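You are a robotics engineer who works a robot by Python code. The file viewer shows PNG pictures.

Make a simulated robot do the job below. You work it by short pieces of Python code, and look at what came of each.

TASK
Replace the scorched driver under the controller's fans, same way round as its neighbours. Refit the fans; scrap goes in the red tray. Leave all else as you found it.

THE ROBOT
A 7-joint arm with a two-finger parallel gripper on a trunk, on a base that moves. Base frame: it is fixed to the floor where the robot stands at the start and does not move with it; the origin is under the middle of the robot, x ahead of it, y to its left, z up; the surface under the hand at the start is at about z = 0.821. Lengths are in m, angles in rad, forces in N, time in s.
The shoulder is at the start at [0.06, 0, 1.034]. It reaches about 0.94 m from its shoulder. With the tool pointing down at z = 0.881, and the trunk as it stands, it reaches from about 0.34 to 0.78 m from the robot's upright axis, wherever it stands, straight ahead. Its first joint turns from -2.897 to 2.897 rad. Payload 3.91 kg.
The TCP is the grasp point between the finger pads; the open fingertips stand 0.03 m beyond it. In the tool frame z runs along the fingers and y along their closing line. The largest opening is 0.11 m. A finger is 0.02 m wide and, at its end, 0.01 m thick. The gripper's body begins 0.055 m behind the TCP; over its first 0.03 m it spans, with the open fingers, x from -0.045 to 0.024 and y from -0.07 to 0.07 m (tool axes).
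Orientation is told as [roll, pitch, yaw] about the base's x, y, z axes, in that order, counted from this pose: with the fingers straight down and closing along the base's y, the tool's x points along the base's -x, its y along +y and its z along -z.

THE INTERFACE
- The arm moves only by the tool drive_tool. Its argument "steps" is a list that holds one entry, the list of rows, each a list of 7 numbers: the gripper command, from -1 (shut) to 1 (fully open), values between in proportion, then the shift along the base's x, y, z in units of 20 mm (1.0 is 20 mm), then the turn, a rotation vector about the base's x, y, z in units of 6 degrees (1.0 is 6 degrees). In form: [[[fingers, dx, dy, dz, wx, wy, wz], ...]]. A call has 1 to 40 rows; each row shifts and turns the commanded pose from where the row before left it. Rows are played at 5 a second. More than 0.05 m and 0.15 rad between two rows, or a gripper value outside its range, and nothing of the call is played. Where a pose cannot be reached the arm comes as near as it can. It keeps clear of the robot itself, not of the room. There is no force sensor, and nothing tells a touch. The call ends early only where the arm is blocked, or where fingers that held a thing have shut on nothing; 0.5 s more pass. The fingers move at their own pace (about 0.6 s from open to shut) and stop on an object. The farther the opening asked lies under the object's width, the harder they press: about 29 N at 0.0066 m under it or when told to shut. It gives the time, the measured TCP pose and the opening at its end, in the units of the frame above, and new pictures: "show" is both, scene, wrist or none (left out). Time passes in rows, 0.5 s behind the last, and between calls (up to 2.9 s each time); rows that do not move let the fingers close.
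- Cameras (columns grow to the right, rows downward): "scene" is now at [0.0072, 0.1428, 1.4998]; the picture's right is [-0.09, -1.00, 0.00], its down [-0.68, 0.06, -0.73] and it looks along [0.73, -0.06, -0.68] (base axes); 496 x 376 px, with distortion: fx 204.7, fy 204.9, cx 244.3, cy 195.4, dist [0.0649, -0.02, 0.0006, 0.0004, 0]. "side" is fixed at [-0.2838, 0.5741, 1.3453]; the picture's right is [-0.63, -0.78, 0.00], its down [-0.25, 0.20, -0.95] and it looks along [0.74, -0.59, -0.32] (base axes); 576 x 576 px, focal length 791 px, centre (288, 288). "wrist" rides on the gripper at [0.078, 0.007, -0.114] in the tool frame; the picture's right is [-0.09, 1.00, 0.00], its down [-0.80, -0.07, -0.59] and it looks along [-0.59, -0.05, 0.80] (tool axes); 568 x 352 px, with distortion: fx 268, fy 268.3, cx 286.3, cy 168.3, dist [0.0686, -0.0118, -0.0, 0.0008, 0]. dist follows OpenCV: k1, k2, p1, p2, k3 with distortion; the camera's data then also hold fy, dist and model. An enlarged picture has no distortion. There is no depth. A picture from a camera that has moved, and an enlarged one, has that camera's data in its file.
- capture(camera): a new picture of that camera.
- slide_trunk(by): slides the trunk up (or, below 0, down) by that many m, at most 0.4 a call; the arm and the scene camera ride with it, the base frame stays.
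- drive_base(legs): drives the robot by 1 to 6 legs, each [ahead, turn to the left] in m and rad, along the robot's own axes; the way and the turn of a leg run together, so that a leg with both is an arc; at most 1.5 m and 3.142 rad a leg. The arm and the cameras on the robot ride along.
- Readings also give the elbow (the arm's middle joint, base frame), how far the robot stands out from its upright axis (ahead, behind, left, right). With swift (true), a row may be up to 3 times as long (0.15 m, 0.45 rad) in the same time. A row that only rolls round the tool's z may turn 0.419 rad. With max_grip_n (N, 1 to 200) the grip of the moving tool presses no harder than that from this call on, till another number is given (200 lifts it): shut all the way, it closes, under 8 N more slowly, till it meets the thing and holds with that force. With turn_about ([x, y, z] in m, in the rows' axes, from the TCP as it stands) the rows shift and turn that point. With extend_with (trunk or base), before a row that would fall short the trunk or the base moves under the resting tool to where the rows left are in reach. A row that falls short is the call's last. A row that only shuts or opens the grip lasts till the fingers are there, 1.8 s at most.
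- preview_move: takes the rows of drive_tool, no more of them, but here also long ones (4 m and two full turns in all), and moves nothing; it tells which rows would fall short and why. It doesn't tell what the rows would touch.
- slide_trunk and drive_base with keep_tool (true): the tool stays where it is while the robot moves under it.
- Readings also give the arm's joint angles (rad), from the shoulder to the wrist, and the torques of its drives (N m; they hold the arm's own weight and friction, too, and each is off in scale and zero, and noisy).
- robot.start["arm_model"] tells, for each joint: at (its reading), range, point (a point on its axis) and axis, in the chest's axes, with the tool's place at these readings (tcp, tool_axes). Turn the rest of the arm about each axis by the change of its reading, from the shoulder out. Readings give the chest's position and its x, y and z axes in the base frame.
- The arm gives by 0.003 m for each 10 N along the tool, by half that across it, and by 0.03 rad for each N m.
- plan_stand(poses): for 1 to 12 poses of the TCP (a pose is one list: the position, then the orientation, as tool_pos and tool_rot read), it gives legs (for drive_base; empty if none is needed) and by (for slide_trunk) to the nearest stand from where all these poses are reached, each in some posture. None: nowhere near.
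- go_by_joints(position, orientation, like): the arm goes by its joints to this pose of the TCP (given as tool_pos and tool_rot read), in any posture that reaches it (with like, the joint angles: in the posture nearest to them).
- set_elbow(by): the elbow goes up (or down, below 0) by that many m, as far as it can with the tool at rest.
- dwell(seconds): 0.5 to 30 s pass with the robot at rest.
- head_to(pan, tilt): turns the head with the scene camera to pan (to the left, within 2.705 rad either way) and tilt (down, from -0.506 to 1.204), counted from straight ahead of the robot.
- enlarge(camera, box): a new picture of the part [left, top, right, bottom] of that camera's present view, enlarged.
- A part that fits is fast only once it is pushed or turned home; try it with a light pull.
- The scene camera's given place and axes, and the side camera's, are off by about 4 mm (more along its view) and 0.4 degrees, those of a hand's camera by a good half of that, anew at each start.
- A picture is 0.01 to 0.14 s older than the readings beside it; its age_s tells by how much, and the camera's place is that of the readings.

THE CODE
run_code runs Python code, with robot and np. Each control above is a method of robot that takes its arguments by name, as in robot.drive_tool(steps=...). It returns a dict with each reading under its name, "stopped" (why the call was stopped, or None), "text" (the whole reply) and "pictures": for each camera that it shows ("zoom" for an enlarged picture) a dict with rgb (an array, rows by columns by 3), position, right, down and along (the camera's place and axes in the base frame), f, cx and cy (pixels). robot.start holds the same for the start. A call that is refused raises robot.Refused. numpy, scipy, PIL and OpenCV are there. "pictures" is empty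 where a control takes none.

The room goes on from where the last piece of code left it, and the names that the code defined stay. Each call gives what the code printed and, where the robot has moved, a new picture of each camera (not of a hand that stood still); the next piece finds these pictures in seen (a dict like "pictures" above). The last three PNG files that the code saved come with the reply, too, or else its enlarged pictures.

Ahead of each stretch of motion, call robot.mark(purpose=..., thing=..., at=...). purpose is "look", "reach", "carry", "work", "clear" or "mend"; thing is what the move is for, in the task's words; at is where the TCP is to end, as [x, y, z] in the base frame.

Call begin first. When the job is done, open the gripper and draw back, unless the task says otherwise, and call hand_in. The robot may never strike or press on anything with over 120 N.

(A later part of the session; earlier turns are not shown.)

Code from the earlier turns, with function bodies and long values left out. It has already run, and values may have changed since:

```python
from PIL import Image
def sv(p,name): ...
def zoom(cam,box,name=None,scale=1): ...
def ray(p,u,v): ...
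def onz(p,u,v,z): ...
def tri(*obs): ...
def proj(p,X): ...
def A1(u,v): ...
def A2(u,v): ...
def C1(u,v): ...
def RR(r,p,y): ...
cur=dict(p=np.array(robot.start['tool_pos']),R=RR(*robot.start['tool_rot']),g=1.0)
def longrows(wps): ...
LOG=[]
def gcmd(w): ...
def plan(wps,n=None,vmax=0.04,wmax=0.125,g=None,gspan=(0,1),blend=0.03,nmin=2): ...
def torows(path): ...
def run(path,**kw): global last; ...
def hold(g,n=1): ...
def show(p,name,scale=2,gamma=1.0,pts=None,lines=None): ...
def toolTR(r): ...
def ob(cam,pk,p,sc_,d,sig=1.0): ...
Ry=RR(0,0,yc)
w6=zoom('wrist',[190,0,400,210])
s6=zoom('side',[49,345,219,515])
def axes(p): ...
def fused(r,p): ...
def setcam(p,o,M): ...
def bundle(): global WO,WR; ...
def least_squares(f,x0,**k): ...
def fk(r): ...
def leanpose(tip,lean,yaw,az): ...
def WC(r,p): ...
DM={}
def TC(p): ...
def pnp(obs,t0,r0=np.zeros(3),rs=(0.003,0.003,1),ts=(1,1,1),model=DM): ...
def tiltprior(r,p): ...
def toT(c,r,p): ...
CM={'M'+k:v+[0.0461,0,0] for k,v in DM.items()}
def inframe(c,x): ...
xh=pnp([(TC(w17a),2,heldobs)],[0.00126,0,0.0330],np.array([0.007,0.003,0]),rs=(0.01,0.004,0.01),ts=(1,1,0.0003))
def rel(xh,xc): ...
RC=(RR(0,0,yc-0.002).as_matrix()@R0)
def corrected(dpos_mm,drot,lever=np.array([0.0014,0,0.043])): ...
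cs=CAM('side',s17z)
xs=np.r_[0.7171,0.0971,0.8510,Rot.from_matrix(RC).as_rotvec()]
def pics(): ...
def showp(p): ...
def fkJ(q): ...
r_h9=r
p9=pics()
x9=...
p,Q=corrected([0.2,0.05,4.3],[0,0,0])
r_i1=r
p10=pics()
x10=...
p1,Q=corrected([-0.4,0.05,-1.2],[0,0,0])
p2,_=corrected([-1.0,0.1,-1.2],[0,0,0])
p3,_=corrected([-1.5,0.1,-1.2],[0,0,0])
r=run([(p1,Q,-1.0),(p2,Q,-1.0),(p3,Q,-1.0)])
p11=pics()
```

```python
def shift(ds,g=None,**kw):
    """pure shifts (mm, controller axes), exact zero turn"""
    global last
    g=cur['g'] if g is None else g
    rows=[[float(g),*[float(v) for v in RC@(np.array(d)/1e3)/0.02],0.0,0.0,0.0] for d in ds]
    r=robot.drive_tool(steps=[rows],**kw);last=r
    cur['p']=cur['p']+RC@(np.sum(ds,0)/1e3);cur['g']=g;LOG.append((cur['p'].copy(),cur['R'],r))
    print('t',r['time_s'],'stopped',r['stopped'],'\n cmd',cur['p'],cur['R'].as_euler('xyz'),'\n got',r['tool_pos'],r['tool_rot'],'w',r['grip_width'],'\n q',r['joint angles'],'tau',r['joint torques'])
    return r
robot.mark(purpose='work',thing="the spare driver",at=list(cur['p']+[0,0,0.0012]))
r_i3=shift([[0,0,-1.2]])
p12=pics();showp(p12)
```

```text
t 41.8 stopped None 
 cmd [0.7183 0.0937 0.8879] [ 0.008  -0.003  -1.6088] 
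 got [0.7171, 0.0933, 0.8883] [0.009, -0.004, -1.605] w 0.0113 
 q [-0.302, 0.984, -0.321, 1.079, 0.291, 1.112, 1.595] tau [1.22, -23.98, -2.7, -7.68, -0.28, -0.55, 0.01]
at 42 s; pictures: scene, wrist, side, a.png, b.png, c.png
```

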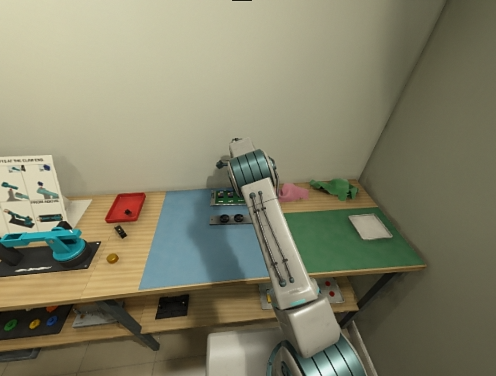

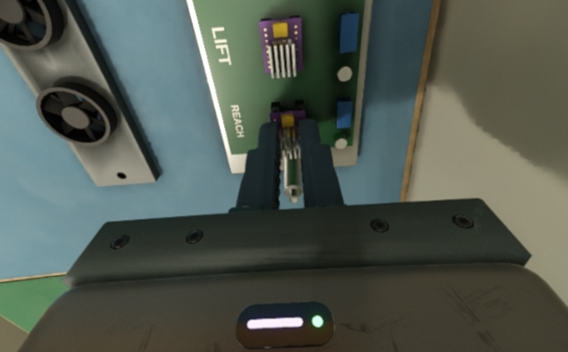

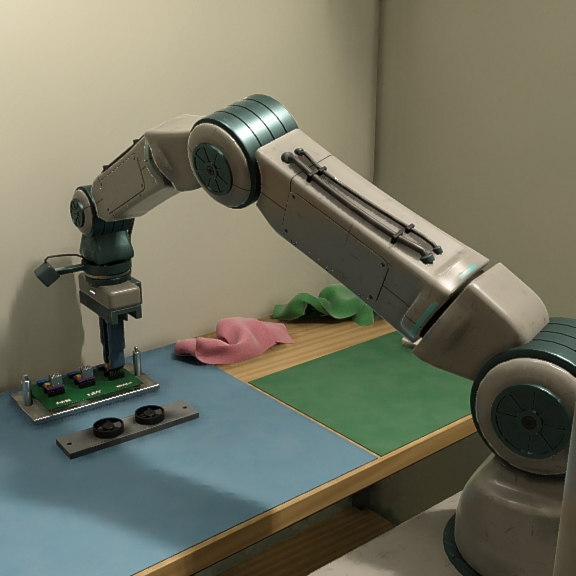

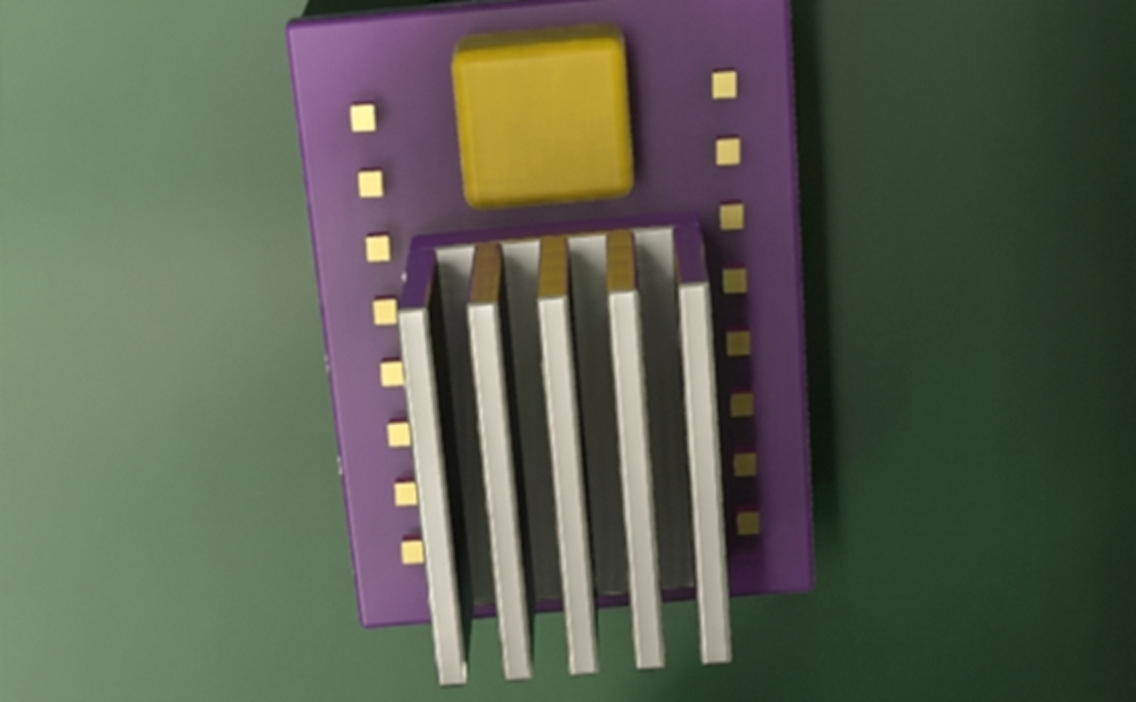

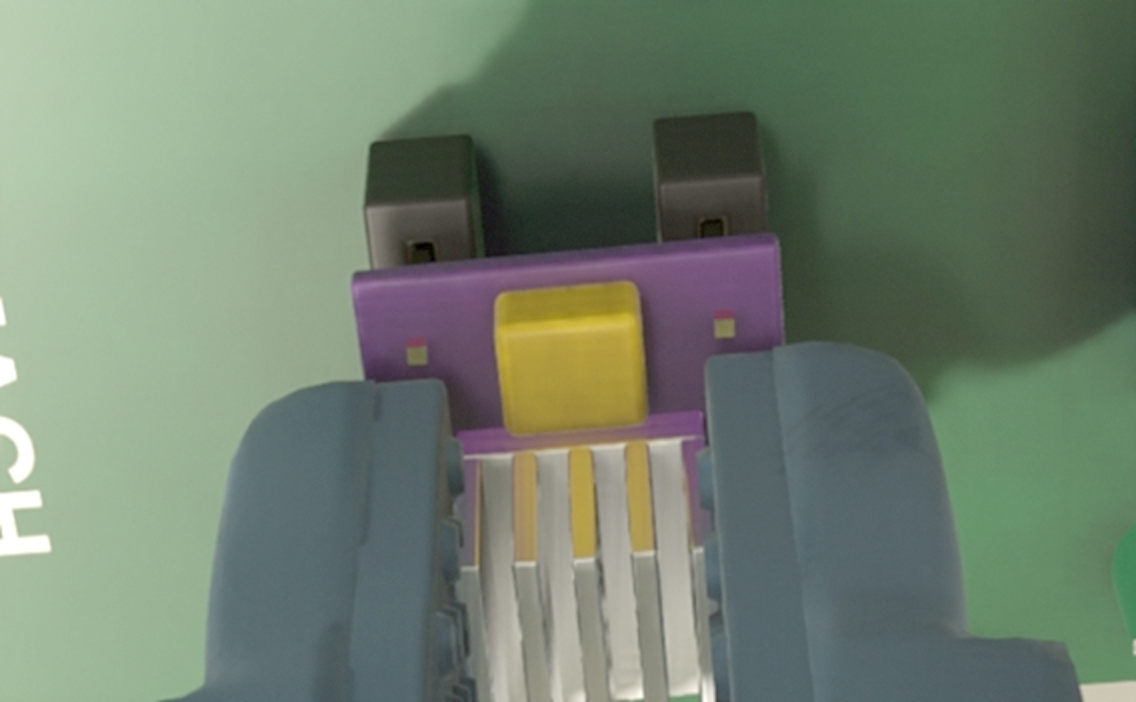

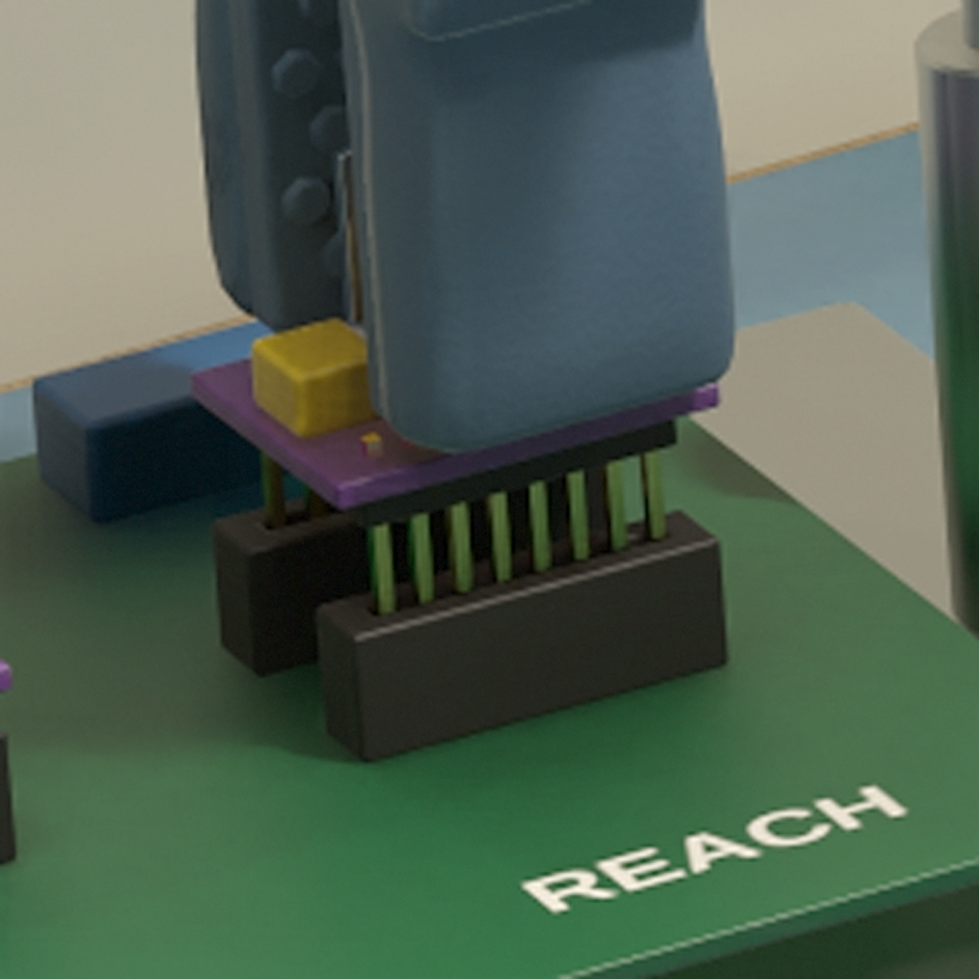

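```python
robot.mark(purpose='work',thing="the spare driver",at=[0.7178,0.0945,0.8824])
r_i4=shift([[0.2,-0.1,1.5],[0.3,-0.2,2.0],[0.3,-0.2,2.0]])
p13=pics();showp(p13)
```

```text
t 42.7 stopped None 
 cmd [0.7179 0.0945 0.8824] [ 0.008  -0.003  -1.6088] 
 got [0.7166, 0.0956, 0.8868] [0.014, -0.005, -1.609] w 0.0113 
 q [-0.304, 0.986, -0.321, 1.086, 0.291, 1.101, 1.597] tau [0.81, -21.02, -1.39, -5.51, 0.01, -0.42, -0.07]
at 43 s; pictures: scene, wrist, side, a.png, b.png, c.png
```

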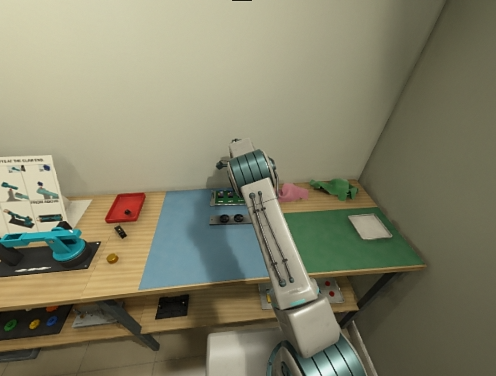

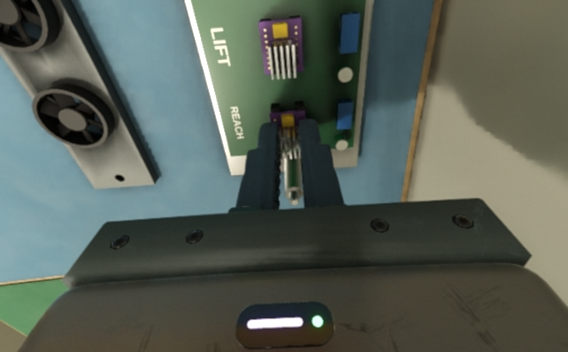

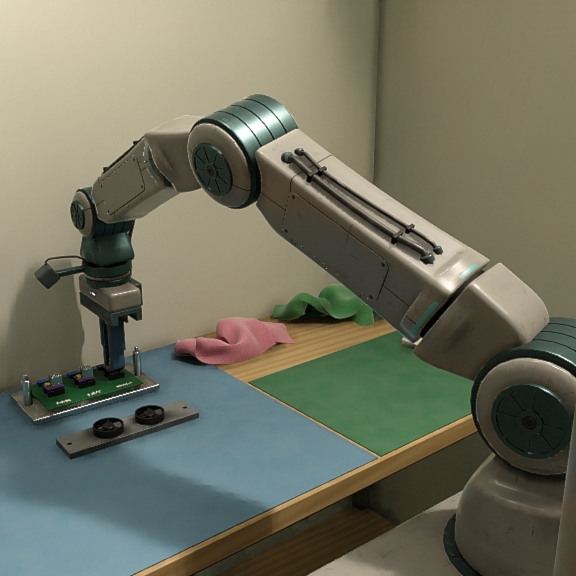

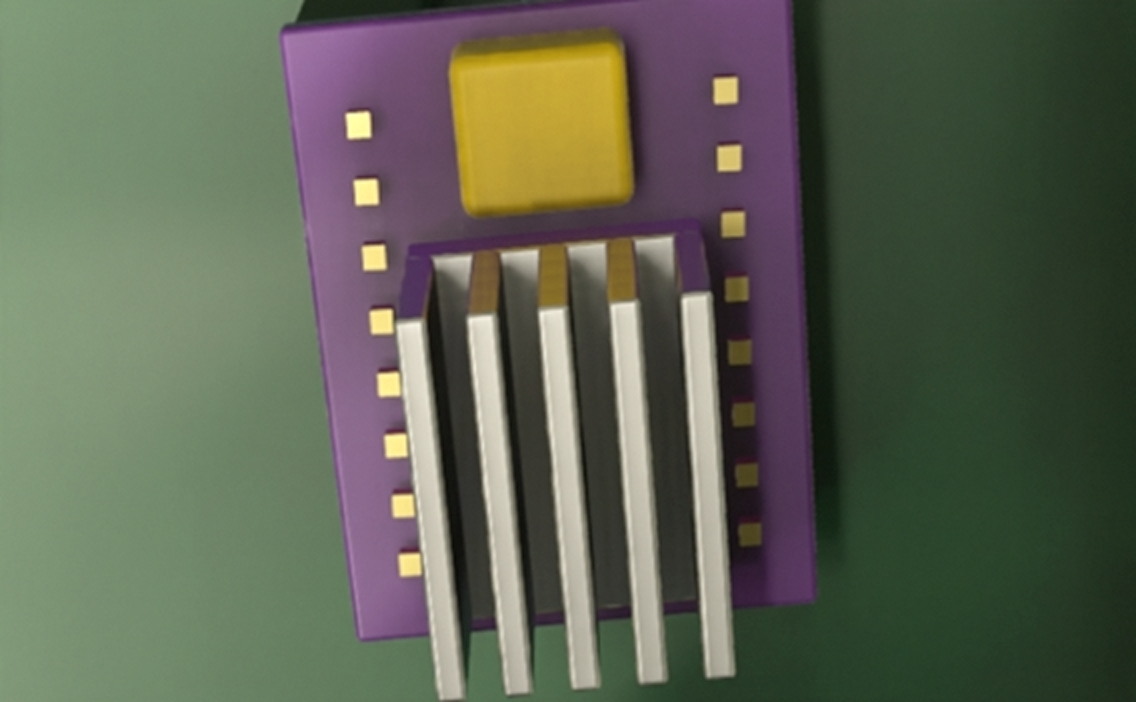

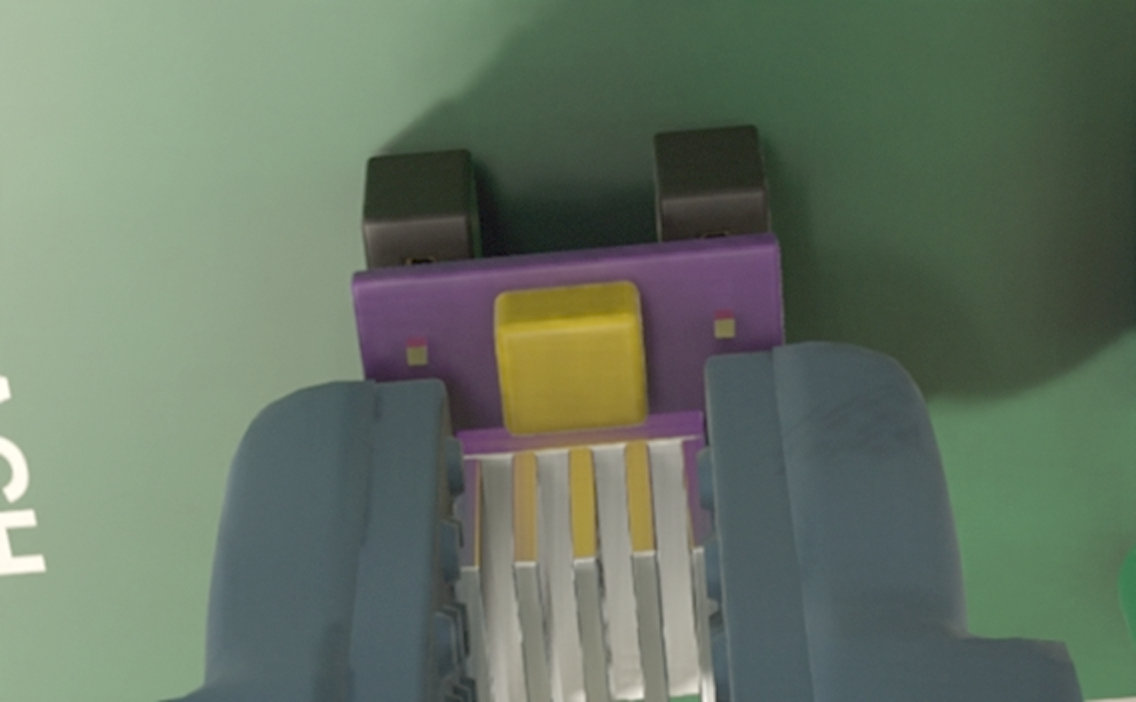

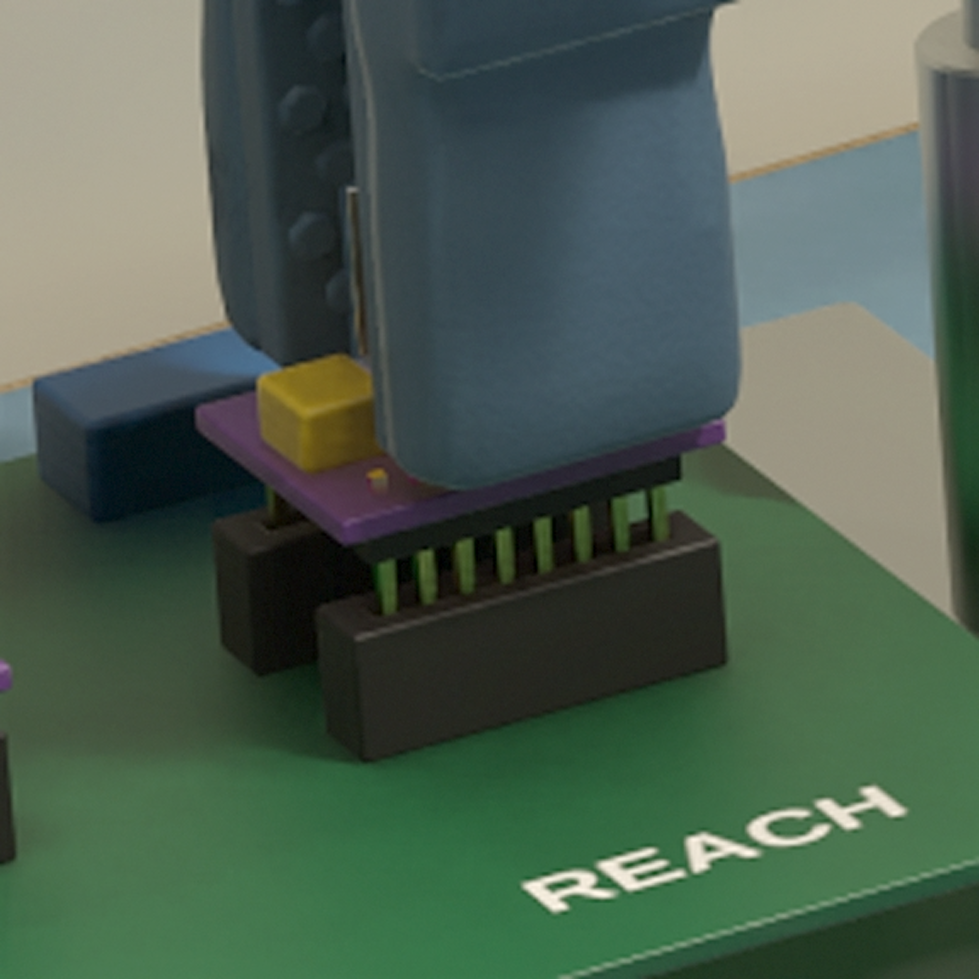

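```python
robot.mark(purpose='work',thing="the spare driver",at=[0.7175,0.095,0.8835])
r_i5=shift([[0.2,-0.2,2.0],[0.2,-0.2,2.0],[0.1,-0.1,2.0],[0,-0.1,2.0]])
p14=pics();show(p14['s'],'a.png',1.7,0.7);show(p14['a'],'b.png',2,0.6);show(p14['z'],'c.png',1.7,0.7)
```

```text
t 43.7 stopped None 
 cmd [0.7173 0.0951 0.8744] [ 0.008  -0.003  -1.6088] 
 got [0.7174, 0.0959, 0.8825] [0.016, -0.005, -1.606] w 0.0113 
 q [-0.304, 0.991, -0.319, 1.086, 0.293, 1.093, 1.595] tau [0.53, -15.2, -0.7, -3.27, 0.04, -0.72, -0.06]
at 44 s; pictures: scene, wrist, side, a.png, b.png, c.png
```

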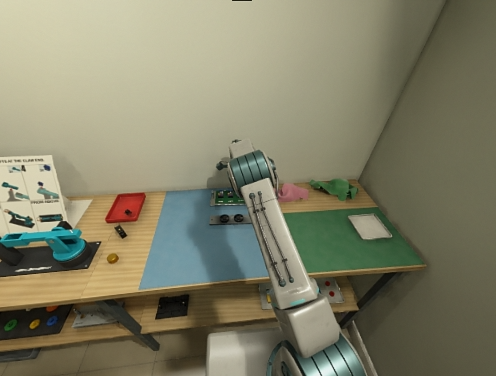

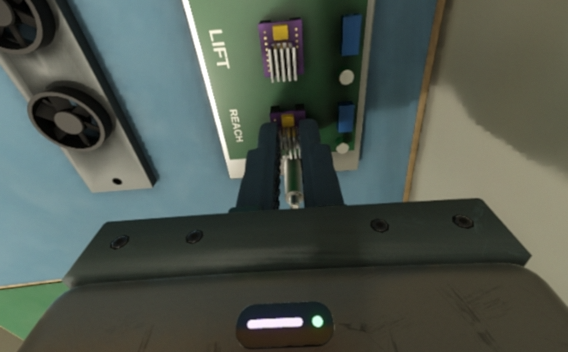

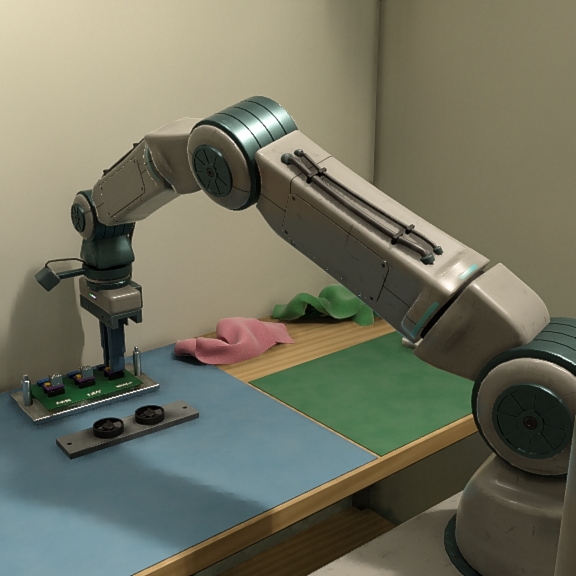

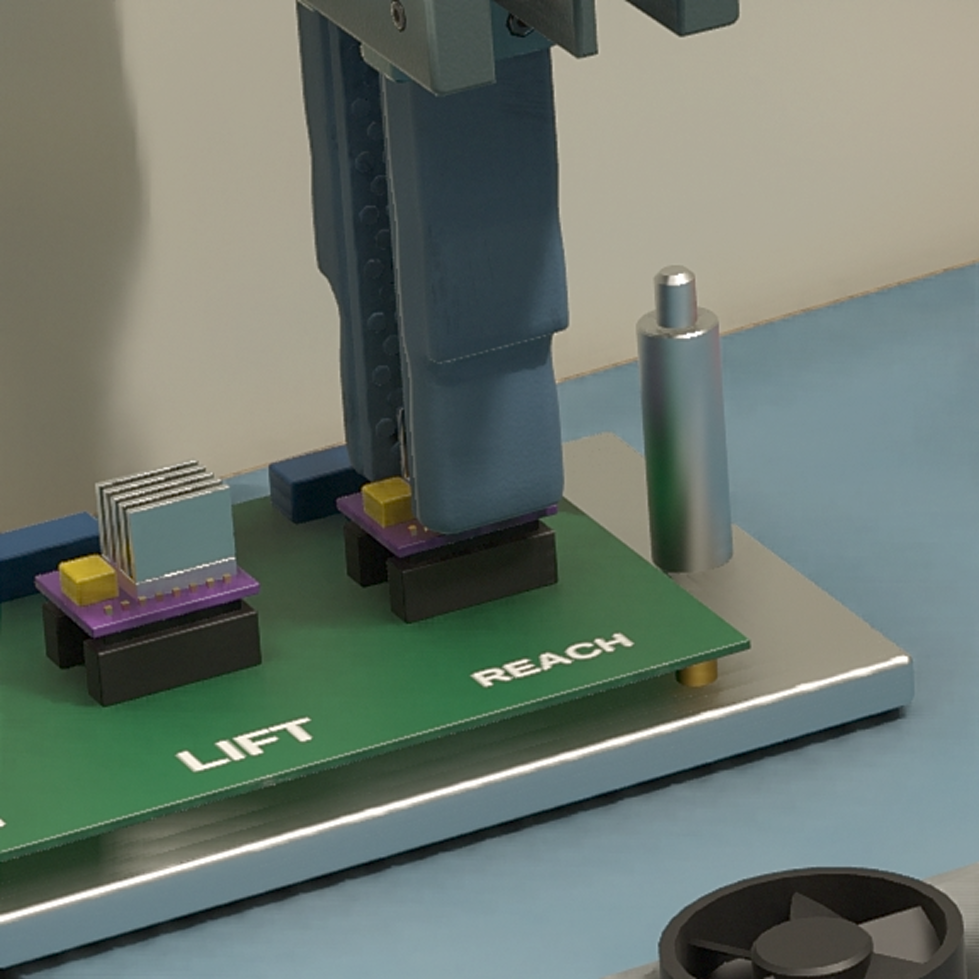

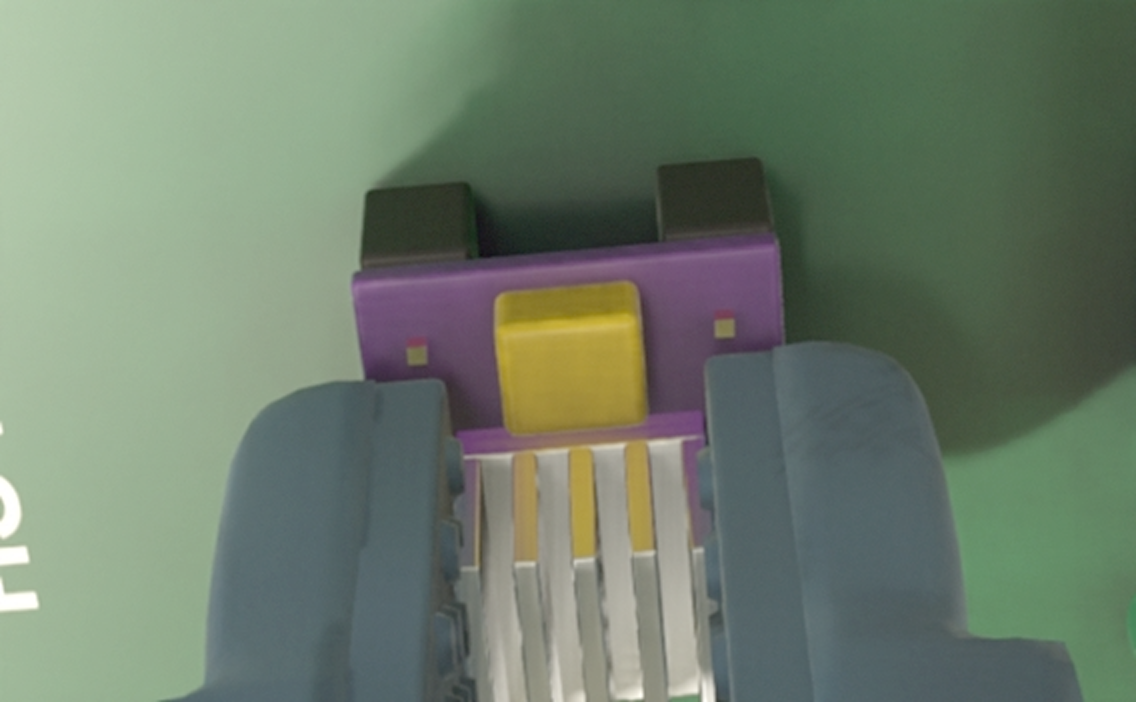

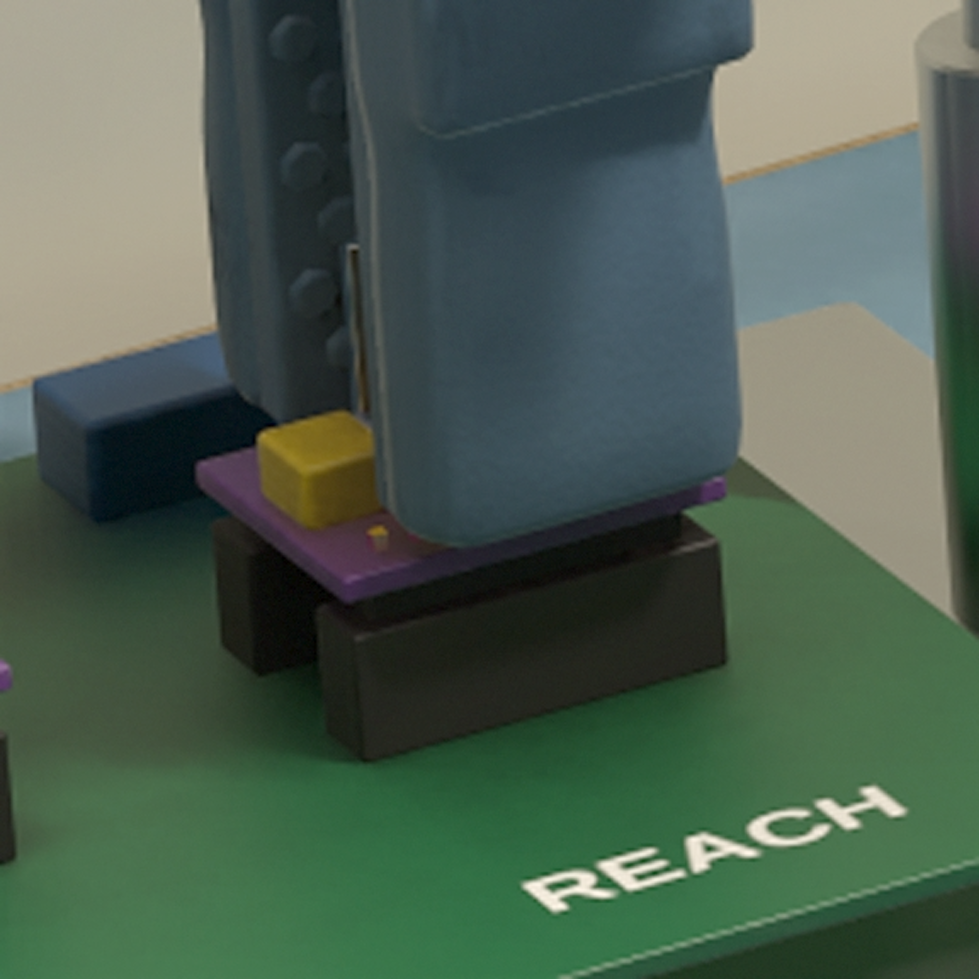

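```python
robot.mark(purpose='work',thing="the new driver (light pull check)",at=[0.7173,0.0951,0.884])
r_i6=shift([[0,0,-4.5],[0,0,-3.5],[0,0,-1.7]])
p15=pics();show(p15['s'],'a.png',1.7,0.7);show(p15['a'],'b.png',2,0.6);show(p15['z'],'c.png',1.7,0.7)
```

```text
t 44.6 stopped None 
 cmd [0.7173 0.0951 0.8841] [ 0.008  -0.003  -1.6088] 
 got [0.7176, 0.0959, 0.8825] [0.01, -0.004, -1.605] w 0.0113 
 q [-0.304, 0.988, -0.319, 1.087, 0.291, 1.096, 1.597] tau [0.0, -27.31, -2.37, -8.1, -0.1, 0.04, 0.02]
at 45 s; pictures: scene, wrist, side, a.png, b.png, c.png
```

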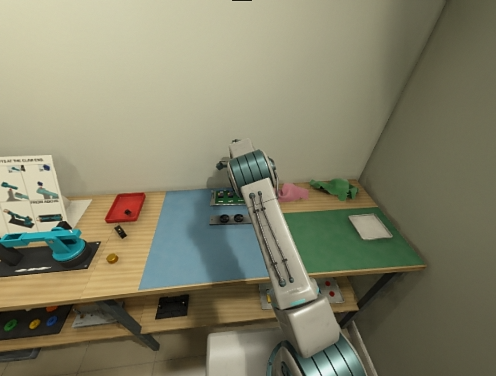

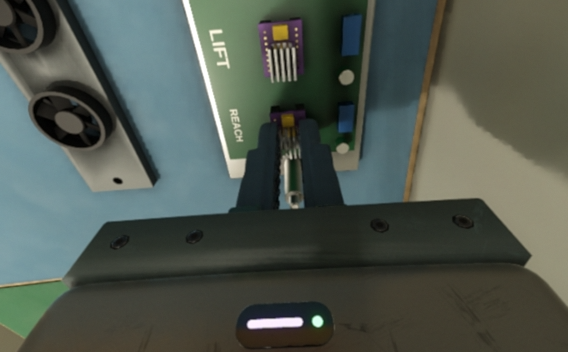

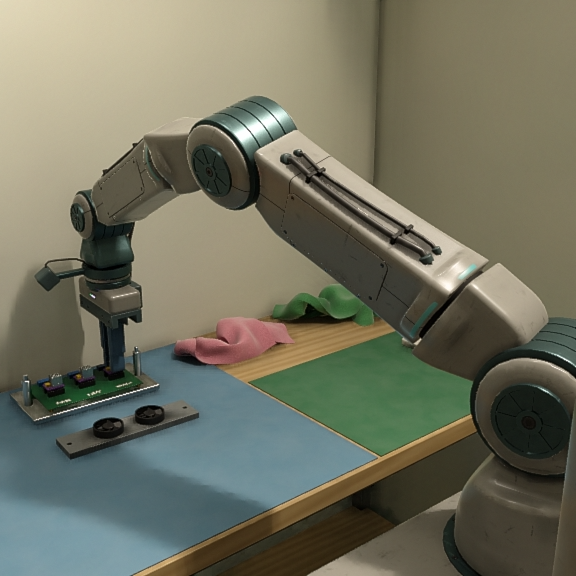

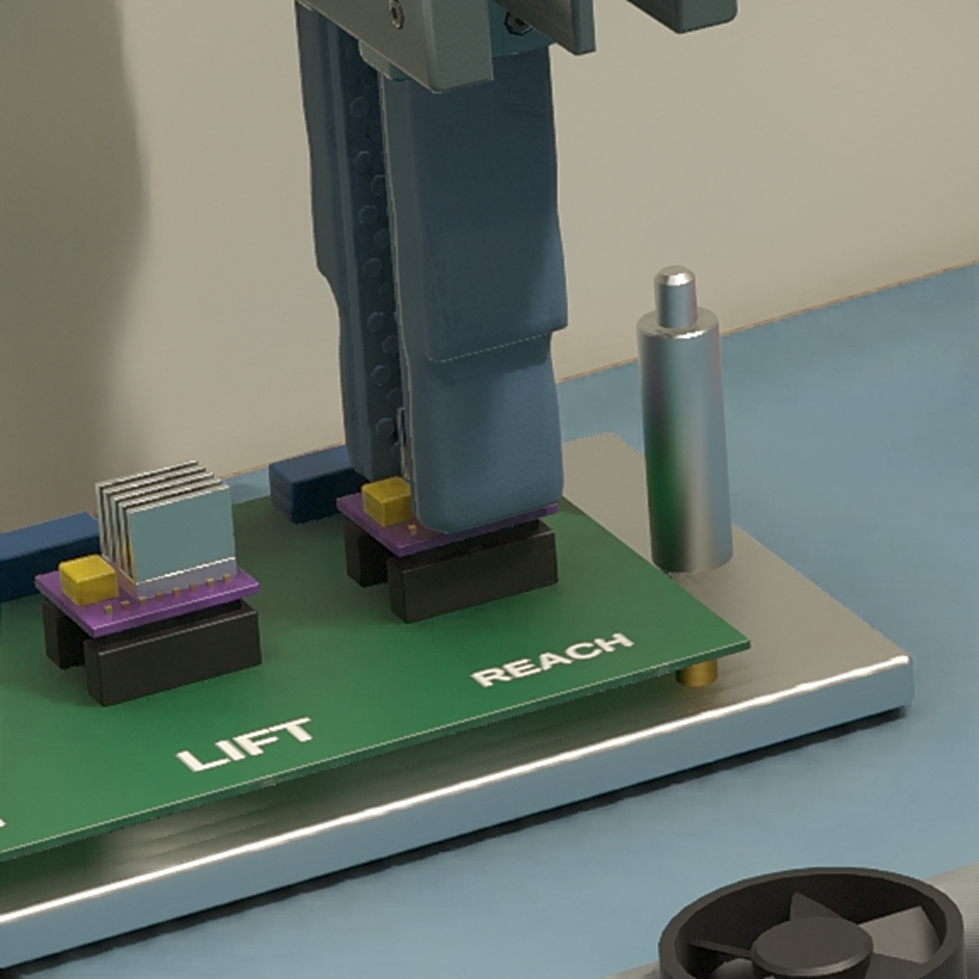

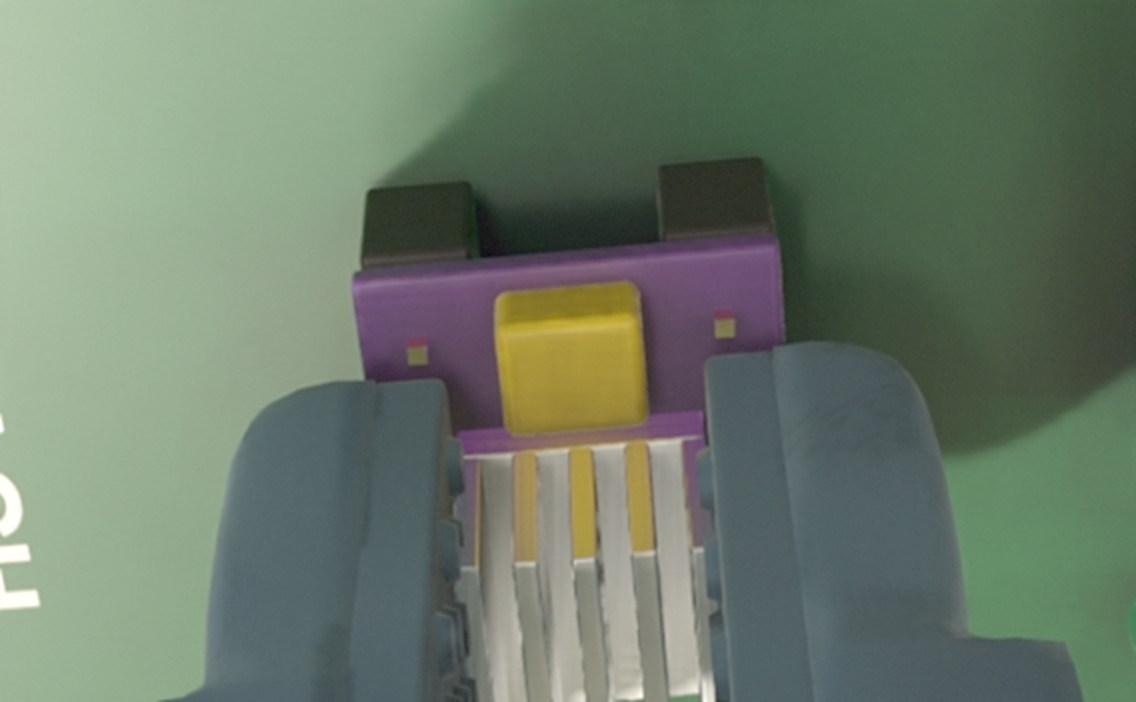

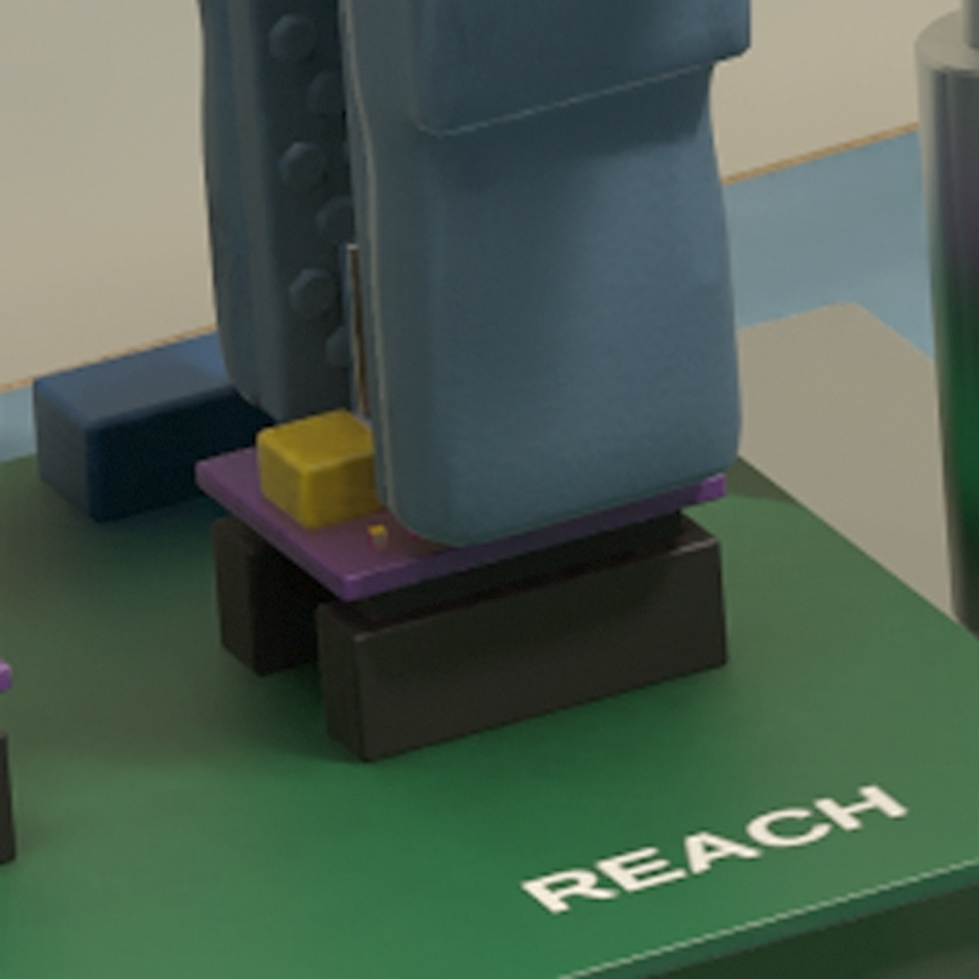

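```python
robot.mark(purpose='clear',thing="the new driver",at=[0.7173,0.0951,0.8826])
r=shift([[0,0,1.5]],g=gcmd(0.026))
p16=pics()
tgt=[0.5845,0.1413,0.8555]
robot.mark(purpose='reach',thing="the controller's fans",at=tgt)
path=plan([([0.7173,0.0951,0.935],cur['R']),([0.64,0.125,0.93],Ry),([0.5845,0.1413,0.905],Ry),(tgt,Ry)],n=13,blend=0.025,g=gcmd(0.064),gspan=(0.2,0.55))
r=run(path); r_h10=r
w18=zoom('wrist',[190,0,400,210]); w18a=zoom('wrist',[225,100,385,210]); s18=zoom('side',[49,345,219,515])
show(p16['s'],'a.png',1.7,0.7)
Image.fromarray(np.vstack([show(w6,None,2,0.7),show(w18,None,2,0.7)])).save('b.png')
Image.fromarray(np.hstack([show(s6,None,1.3,0.8),show(s18,None,1.3,0.8)])).save('c.png')
```

```text
t 45.4 stopped None 
 cmd [0.7173 0.0951 0.8826] [ 0.008  -0.003  -1.6088] 
 got [0.7172, 0.0962, 0.8842] [0.01, -0.004, -1.605] w 0.0263 
 q [-0.304, 0.991, -0.321, 1.082, 0.291, 1.101, 1.599] tau [-0.04, -24.41, -1.8, -6.82, 0.03, -0.06, -0.04]
t 48.5 stopped None 
 cmd [0.5845 0.1413 0.8555] [ 0.      0.     -1.6118] 
 got [0.5846, 0.1413, 0.8555] [0.002, -0.005, -1.616] w 0.0622 
 q [-0.504, 0.75, -0.335, 1.676, 0.321, 0.77, 1.635] tau [0.24, -20.39, -1.63, -5.72, 0.07, -0.1, -0.08] chest [-0.0001, 0.0, 1.035]
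at 48 s; pictures: scene, wrist, side, a.png, b.png, c.png
```

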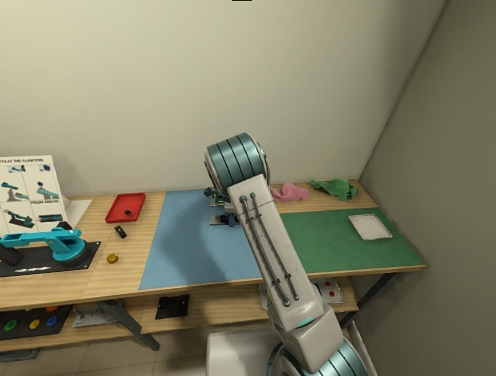

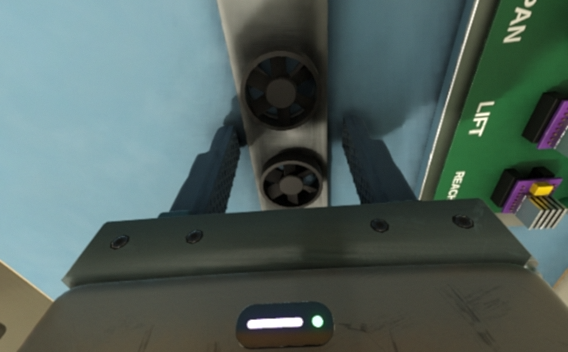

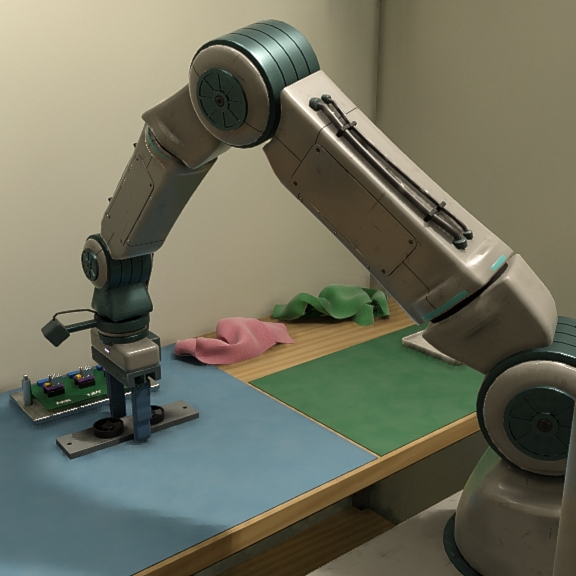

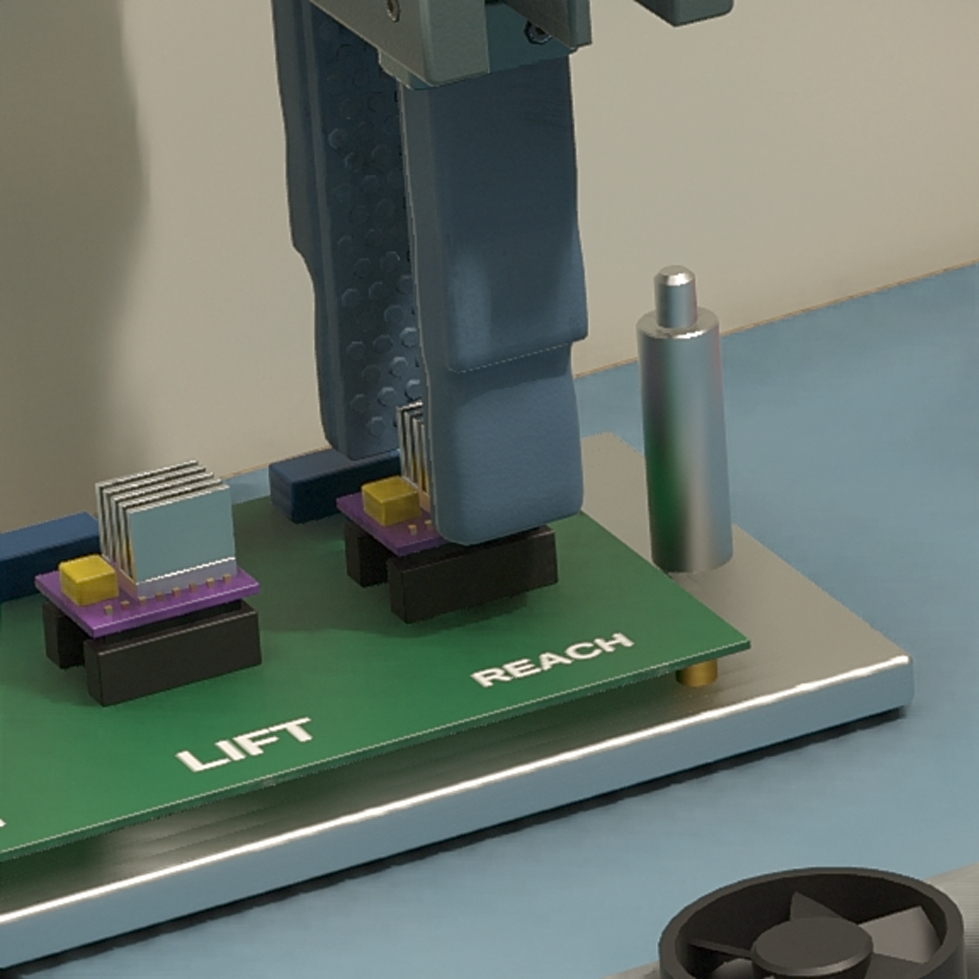

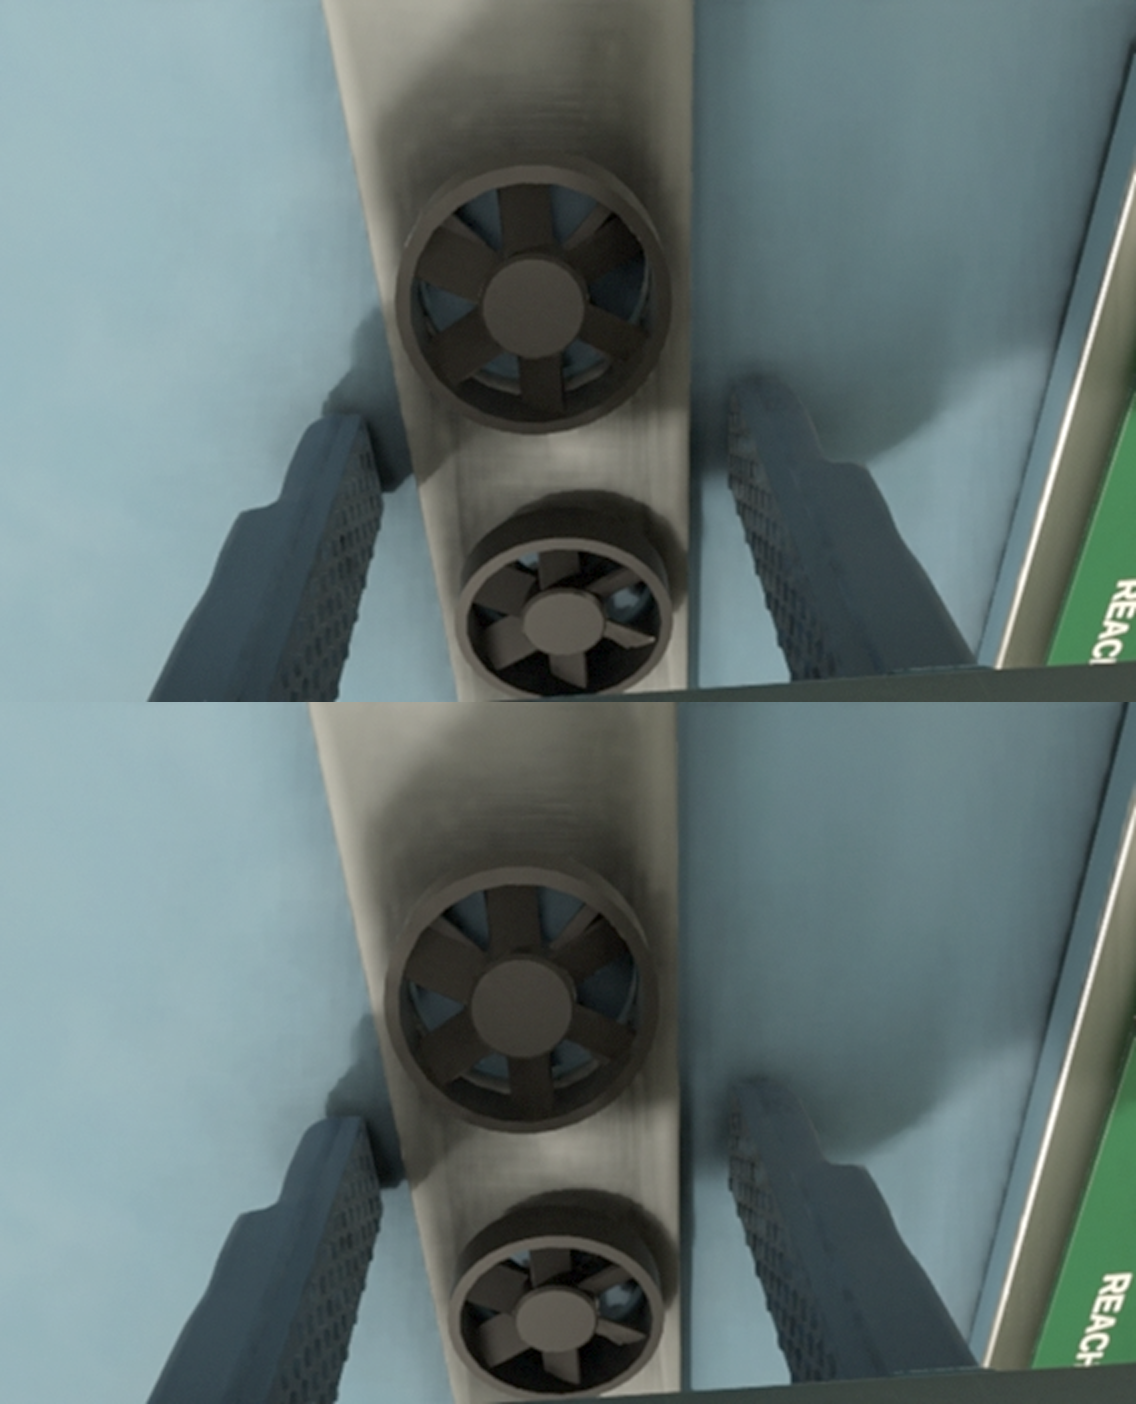

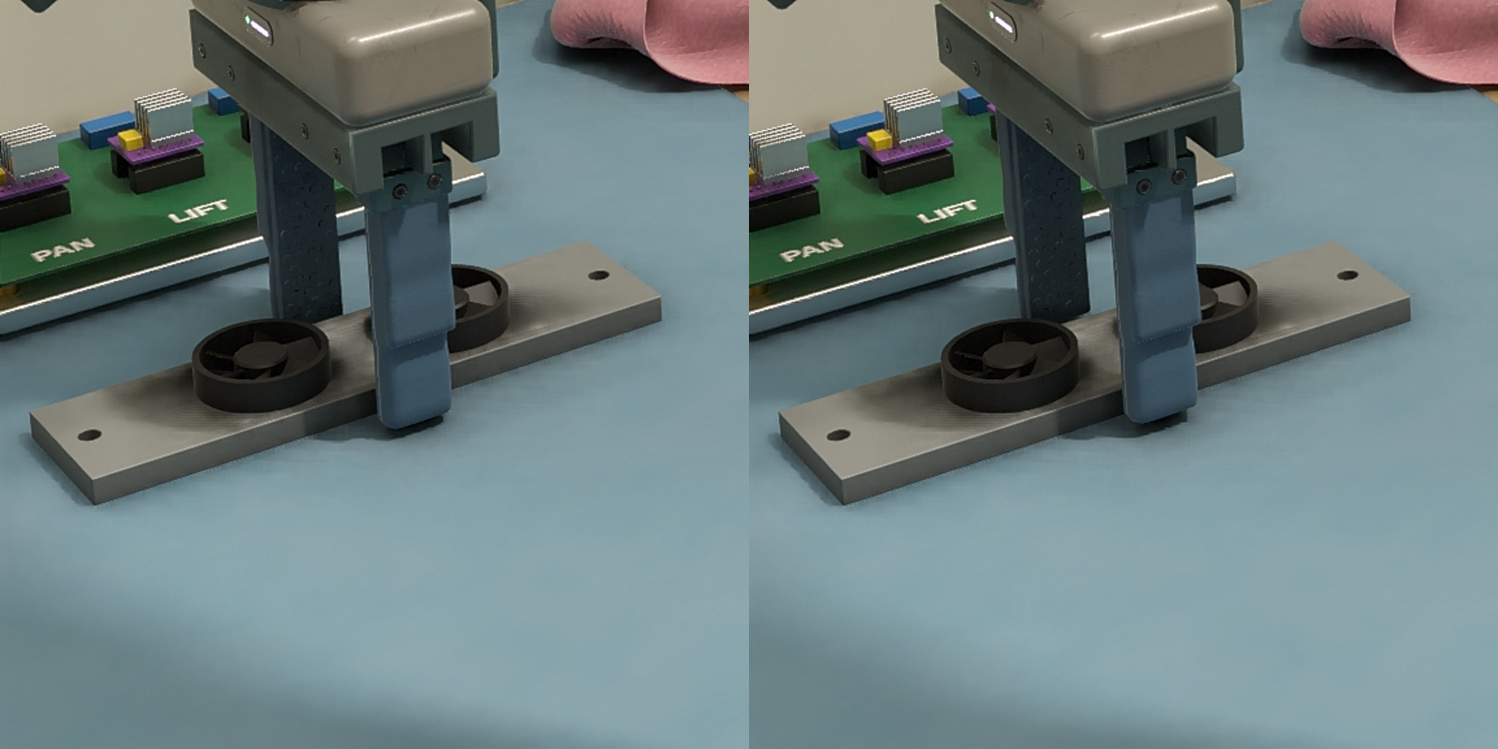

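```python
tgt=cur['p']+RC@np.array([0.0002,-0.0015,0.001])
robot.mark(purpose='reach',thing="the controller's fans",at=list(tgt))
r=run([(tgt,Ry,gcmd(0.055)),(tgt,Ry,-1.0),(tgt,Ry,-1.0)]); r_g4=r
assert 0.045<r['grip_width']<0.049
hov=np.array([0.7188,0.1413,0.914])
robot.mark(purpose='carry',thing="the controller's fans",at=[0.7188,0.1413,0.9025])
path=plan([([tgt[0],tgt[1],0.905],Ry),([0.64,0.1413,0.935],Ry),([0.7188,0.1413,0.938],Ry),(hov,Ry)],n=12,blend=0.022)
r=run(path); r_h11=r
def bpics(): return dict(w=zoom('wrist',[190,0,400,210]),l=zoom('side',[5,335,101,431]),r=zoom('side',[70,320,166,416]),zl=zoom('side',[5,352,55,402]),zr=zoom('side',[110,325,160,375]),wr=zoom('wrist',[290,20,385,79]),wl=zoom('wrist',[190,20,285,79]))
def bshow(p): show(p['w'],'a.png',2,0.8);show(p['l'],'b.png',1.7);show(p['r'],'c.png',1.7)
b1=bpics();bshow(b1)
```

```text
t 49.4 stopped None 
 cmd [0.583  0.1416 0.8545] [ 0.      0.     -1.6118] 
 got [0.5845, 0.1434, 0.8556] [0.004, -0.005, -1.616] w 0.047 
 q [-0.506, 0.749, -0.335, 1.681, 0.321, 0.764, 1.637] tau [0.18, -20.36, -1.38, -5.55, 0.18, -0.09, -0.12] chest [-0.0002, 0.0, 1.035]
t 52.3 stopped None 
 cmd [0.7188 0.1413 0.914 ] [ 0.      0.     -1.6118] 
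 got [0.7182, 0.1435, 0.9135] [0.002, -0.005, -1.616] w 0.047 
 q [-0.374, 0.997, -0.349, 0.988, 0.307, 1.203, 1.681] tau [-0.09, -25.38, -1.84, -7.35, 0.06, -0.1, -0.04] chest [-0.0, 0.0001, 1.035]
at 52 s; pictures: scene, wrist, side, a.png, b.png, c.png
```

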